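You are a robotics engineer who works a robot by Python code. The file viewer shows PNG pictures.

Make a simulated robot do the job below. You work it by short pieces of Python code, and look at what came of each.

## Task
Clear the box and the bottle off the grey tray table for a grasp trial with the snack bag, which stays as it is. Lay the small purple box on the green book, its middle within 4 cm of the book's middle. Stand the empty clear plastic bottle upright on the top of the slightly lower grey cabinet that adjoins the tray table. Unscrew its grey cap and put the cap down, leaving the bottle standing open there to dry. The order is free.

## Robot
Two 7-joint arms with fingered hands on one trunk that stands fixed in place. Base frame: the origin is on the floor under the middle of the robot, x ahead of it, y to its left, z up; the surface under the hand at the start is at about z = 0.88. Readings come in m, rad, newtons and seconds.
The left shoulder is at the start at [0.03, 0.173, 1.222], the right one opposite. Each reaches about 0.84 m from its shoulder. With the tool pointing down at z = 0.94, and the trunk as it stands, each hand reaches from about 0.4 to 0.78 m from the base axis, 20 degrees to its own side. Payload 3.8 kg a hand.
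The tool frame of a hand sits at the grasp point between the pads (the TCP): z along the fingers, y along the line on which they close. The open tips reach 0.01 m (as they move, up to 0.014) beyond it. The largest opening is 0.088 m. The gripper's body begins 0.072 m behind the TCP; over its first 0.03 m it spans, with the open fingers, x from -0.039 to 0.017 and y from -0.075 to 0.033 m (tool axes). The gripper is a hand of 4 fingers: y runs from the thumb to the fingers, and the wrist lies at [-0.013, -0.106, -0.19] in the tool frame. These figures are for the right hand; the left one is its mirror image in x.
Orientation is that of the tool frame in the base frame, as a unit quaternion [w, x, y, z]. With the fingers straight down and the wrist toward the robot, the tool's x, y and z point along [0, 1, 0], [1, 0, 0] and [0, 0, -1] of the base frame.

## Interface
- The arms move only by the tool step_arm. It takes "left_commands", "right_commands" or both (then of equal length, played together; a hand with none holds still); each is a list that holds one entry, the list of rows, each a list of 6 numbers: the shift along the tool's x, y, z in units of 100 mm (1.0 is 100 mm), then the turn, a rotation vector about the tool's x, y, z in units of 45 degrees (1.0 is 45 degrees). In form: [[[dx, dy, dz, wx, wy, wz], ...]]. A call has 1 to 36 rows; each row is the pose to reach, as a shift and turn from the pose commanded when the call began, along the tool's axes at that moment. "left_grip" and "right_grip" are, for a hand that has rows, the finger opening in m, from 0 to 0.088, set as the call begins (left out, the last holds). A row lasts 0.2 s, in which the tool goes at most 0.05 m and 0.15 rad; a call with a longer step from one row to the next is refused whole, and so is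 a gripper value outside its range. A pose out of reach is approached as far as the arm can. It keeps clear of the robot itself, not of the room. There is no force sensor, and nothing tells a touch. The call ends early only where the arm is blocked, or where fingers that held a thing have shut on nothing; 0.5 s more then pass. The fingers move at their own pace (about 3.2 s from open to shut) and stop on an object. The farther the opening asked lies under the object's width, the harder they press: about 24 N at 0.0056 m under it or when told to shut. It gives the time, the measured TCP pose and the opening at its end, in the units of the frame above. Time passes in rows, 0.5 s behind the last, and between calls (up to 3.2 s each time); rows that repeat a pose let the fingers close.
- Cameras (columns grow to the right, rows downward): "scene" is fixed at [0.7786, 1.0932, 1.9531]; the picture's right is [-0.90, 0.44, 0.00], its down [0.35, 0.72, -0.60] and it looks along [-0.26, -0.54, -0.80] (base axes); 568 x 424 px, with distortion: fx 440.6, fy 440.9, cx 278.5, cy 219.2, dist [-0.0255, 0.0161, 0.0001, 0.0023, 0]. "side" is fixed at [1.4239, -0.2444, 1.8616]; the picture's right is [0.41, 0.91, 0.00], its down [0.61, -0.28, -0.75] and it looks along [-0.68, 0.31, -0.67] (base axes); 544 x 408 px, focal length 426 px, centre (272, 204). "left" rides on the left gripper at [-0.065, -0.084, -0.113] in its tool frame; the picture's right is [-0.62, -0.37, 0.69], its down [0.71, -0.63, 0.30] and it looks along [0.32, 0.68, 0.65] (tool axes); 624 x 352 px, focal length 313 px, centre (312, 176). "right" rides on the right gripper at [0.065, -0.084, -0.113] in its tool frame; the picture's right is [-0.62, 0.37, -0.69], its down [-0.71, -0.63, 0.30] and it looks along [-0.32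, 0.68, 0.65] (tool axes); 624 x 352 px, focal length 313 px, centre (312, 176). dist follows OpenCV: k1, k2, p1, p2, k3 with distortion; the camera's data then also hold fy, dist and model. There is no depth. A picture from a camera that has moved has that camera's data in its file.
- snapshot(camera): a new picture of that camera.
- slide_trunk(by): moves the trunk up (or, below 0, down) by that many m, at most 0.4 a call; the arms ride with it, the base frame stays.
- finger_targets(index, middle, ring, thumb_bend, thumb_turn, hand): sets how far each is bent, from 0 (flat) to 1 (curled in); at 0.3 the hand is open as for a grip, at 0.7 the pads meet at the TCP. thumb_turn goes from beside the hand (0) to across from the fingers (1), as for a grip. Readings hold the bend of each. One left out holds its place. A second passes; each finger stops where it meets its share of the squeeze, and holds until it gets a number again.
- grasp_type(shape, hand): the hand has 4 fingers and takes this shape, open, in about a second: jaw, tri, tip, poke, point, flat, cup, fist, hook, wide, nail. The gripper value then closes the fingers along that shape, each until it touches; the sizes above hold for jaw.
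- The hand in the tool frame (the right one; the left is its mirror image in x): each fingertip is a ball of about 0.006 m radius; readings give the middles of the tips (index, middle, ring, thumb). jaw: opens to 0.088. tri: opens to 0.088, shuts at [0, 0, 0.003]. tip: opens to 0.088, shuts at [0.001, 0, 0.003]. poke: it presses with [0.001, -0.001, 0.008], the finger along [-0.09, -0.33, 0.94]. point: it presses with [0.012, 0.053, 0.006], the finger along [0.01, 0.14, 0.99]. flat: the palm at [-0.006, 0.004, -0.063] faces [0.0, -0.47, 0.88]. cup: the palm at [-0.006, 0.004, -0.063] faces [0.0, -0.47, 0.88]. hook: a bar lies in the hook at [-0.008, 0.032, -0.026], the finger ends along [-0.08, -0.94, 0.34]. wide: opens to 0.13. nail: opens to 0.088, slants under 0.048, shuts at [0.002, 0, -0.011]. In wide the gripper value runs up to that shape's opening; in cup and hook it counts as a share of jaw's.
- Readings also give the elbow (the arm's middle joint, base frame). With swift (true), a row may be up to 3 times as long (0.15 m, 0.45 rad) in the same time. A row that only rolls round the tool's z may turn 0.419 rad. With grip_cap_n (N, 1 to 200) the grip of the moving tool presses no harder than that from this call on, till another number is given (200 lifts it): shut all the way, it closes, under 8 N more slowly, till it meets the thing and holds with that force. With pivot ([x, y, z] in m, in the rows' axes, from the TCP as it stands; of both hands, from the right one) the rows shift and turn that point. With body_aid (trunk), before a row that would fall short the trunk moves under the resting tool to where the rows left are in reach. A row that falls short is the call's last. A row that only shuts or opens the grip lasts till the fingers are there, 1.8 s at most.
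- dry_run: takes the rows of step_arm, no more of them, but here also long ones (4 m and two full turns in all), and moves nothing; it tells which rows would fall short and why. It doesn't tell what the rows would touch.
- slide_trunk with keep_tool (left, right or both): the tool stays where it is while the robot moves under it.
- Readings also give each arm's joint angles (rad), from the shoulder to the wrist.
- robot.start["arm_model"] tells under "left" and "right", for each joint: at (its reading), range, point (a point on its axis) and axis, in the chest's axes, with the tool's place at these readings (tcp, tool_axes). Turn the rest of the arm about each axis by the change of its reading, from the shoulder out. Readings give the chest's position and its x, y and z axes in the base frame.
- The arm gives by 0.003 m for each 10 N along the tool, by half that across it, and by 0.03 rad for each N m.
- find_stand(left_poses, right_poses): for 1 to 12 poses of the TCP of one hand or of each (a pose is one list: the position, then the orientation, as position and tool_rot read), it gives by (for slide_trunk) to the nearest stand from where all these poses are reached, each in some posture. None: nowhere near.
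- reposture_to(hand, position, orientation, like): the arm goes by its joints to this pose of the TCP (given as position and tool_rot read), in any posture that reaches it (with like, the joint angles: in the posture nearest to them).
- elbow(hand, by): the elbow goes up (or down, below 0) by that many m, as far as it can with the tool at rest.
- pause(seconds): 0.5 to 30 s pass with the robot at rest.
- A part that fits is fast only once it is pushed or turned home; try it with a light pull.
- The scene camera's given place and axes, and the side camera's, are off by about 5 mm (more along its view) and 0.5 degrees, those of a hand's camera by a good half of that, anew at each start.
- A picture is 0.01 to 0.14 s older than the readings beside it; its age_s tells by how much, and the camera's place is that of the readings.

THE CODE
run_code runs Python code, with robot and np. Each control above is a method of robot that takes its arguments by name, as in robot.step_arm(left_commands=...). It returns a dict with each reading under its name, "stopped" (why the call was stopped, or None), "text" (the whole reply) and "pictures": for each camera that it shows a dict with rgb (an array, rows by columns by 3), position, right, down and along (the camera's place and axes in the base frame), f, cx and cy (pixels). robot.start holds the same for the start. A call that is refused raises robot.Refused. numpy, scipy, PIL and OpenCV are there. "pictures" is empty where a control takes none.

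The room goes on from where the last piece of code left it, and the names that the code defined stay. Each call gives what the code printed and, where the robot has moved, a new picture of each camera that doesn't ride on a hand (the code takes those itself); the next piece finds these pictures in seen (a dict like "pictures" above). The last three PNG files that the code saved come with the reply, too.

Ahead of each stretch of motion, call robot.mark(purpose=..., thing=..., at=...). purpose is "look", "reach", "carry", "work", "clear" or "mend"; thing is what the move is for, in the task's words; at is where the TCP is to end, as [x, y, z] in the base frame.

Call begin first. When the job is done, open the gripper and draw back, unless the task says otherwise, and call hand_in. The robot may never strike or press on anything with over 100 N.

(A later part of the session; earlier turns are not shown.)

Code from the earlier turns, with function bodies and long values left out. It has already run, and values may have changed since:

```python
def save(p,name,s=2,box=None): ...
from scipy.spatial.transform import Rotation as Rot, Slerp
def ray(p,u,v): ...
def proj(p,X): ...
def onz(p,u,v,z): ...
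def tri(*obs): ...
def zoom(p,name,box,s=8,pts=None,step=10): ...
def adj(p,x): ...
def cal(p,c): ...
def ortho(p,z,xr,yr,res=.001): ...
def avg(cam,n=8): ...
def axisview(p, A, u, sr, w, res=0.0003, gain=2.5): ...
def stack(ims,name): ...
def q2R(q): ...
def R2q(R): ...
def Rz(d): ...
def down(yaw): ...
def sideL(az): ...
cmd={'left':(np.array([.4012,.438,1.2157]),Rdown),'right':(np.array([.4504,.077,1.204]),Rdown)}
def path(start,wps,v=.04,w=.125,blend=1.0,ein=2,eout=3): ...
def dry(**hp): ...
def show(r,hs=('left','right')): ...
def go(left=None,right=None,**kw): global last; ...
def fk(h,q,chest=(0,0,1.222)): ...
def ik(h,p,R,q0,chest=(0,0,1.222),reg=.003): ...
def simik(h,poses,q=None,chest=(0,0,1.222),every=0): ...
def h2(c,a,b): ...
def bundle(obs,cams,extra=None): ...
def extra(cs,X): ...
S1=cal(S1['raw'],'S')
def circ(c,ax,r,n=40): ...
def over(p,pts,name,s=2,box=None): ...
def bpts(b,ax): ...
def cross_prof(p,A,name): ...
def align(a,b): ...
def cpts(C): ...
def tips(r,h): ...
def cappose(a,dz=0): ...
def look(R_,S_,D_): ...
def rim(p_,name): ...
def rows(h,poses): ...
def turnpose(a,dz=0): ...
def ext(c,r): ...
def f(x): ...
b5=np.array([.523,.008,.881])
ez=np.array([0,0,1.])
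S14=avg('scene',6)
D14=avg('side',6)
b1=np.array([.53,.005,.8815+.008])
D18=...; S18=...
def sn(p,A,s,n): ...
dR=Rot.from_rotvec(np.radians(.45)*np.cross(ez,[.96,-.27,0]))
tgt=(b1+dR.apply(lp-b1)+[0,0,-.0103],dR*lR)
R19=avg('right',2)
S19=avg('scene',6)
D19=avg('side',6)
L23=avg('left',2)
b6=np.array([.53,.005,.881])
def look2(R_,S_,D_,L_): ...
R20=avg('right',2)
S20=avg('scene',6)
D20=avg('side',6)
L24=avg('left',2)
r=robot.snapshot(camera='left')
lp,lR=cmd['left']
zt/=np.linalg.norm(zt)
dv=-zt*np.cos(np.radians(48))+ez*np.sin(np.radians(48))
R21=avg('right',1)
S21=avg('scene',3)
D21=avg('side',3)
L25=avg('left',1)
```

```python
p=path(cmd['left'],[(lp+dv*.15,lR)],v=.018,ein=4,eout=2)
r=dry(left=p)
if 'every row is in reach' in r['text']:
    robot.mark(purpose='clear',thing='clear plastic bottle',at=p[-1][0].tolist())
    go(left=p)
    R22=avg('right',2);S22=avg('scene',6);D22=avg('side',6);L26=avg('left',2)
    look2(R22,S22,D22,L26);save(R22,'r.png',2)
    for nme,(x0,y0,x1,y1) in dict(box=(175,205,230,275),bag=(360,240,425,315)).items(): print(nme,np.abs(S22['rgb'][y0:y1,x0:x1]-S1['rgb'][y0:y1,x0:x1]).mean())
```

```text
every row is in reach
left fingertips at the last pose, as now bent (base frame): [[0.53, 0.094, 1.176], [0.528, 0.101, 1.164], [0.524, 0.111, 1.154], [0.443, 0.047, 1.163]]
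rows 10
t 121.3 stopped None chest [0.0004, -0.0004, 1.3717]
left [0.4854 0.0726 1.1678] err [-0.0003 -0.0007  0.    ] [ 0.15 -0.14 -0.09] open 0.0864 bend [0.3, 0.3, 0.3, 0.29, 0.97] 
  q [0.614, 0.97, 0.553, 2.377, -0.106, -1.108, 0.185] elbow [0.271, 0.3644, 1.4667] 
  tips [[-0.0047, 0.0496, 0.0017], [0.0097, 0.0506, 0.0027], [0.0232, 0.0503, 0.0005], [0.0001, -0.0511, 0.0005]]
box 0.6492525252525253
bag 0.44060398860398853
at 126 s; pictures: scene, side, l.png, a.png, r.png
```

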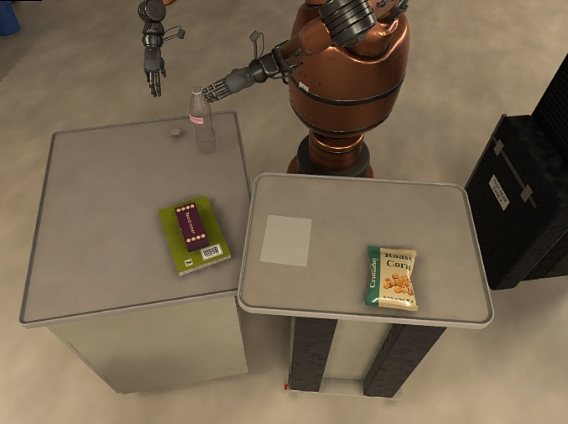

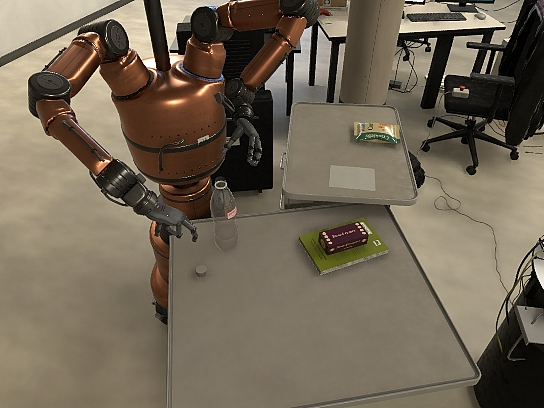

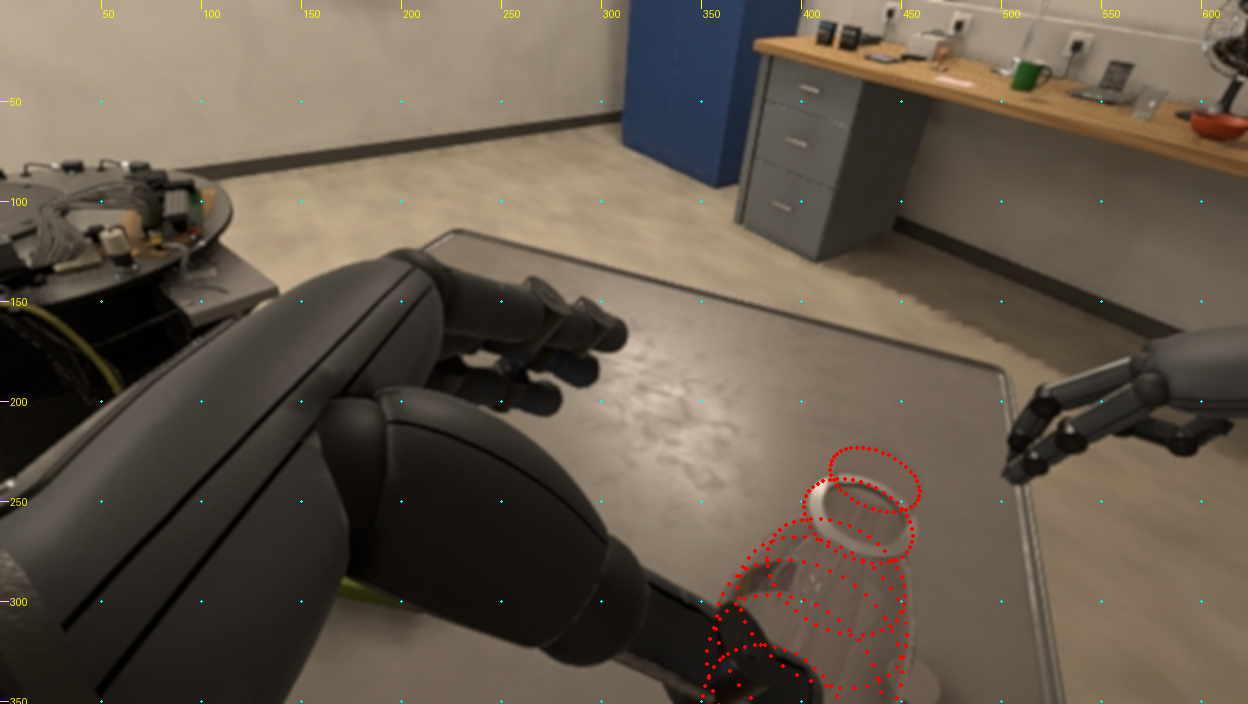

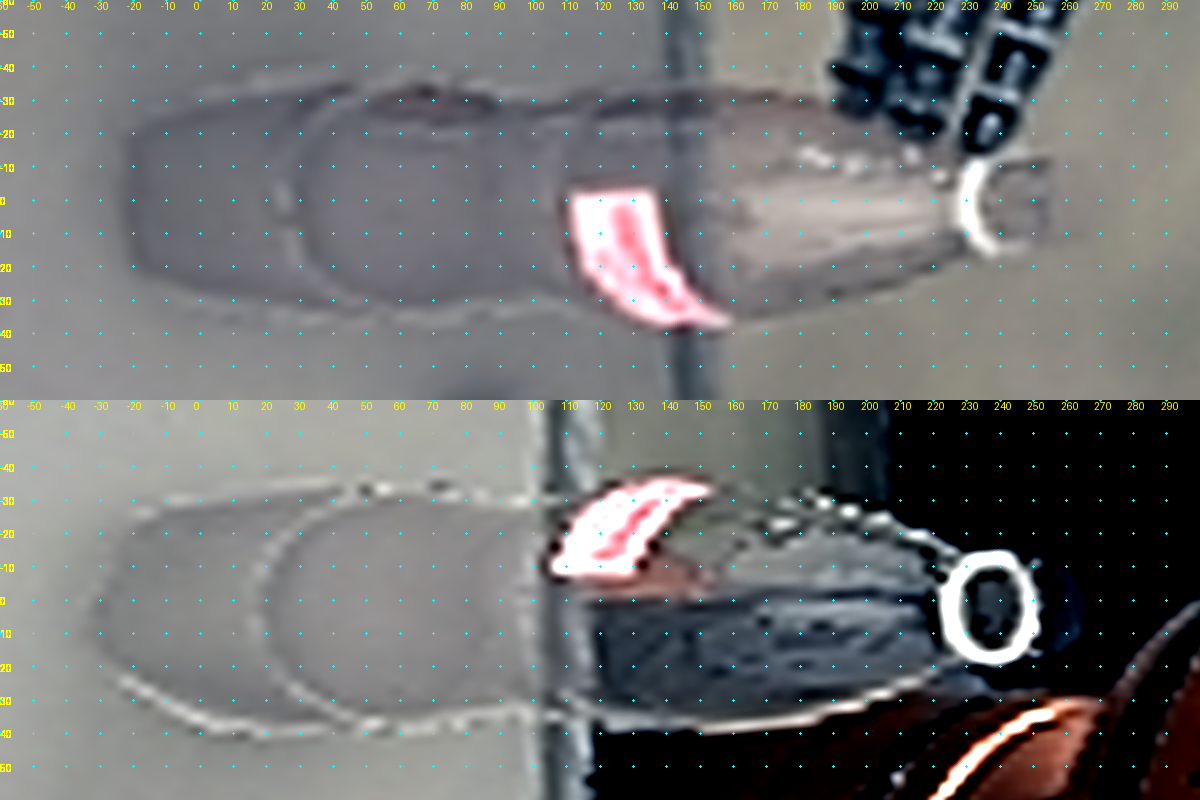

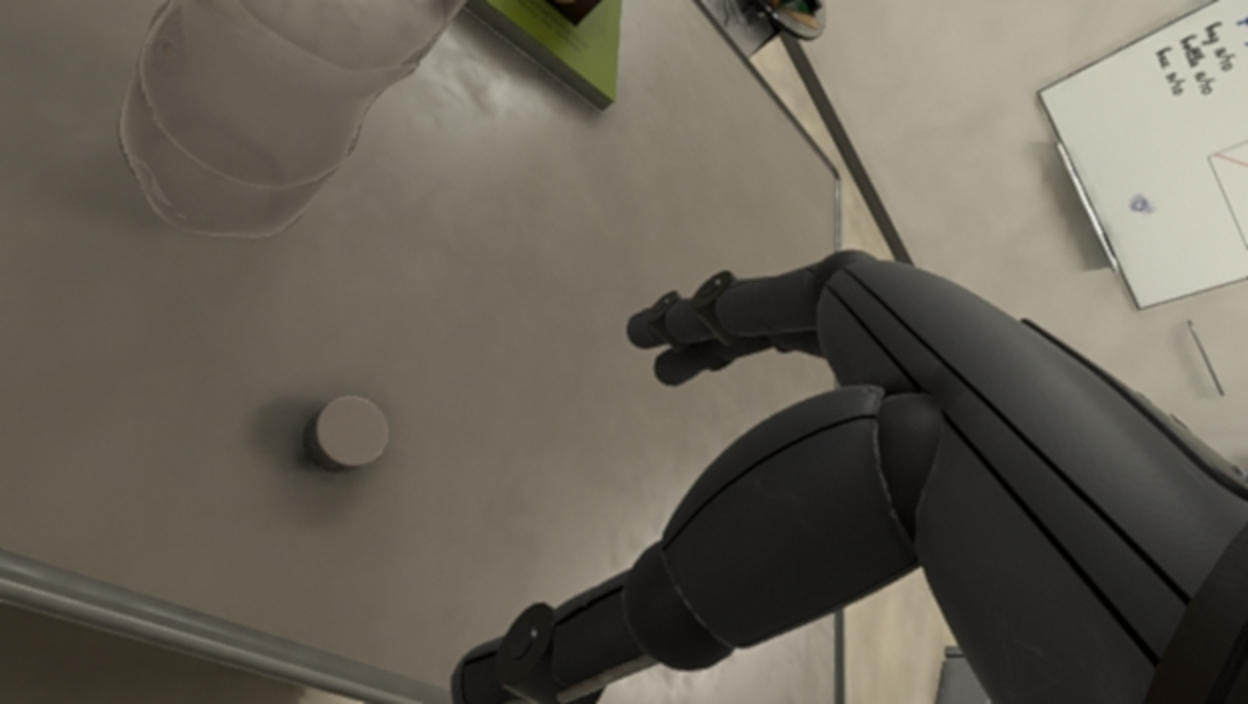

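Request:
hand_in()

```text
Handed in.
```

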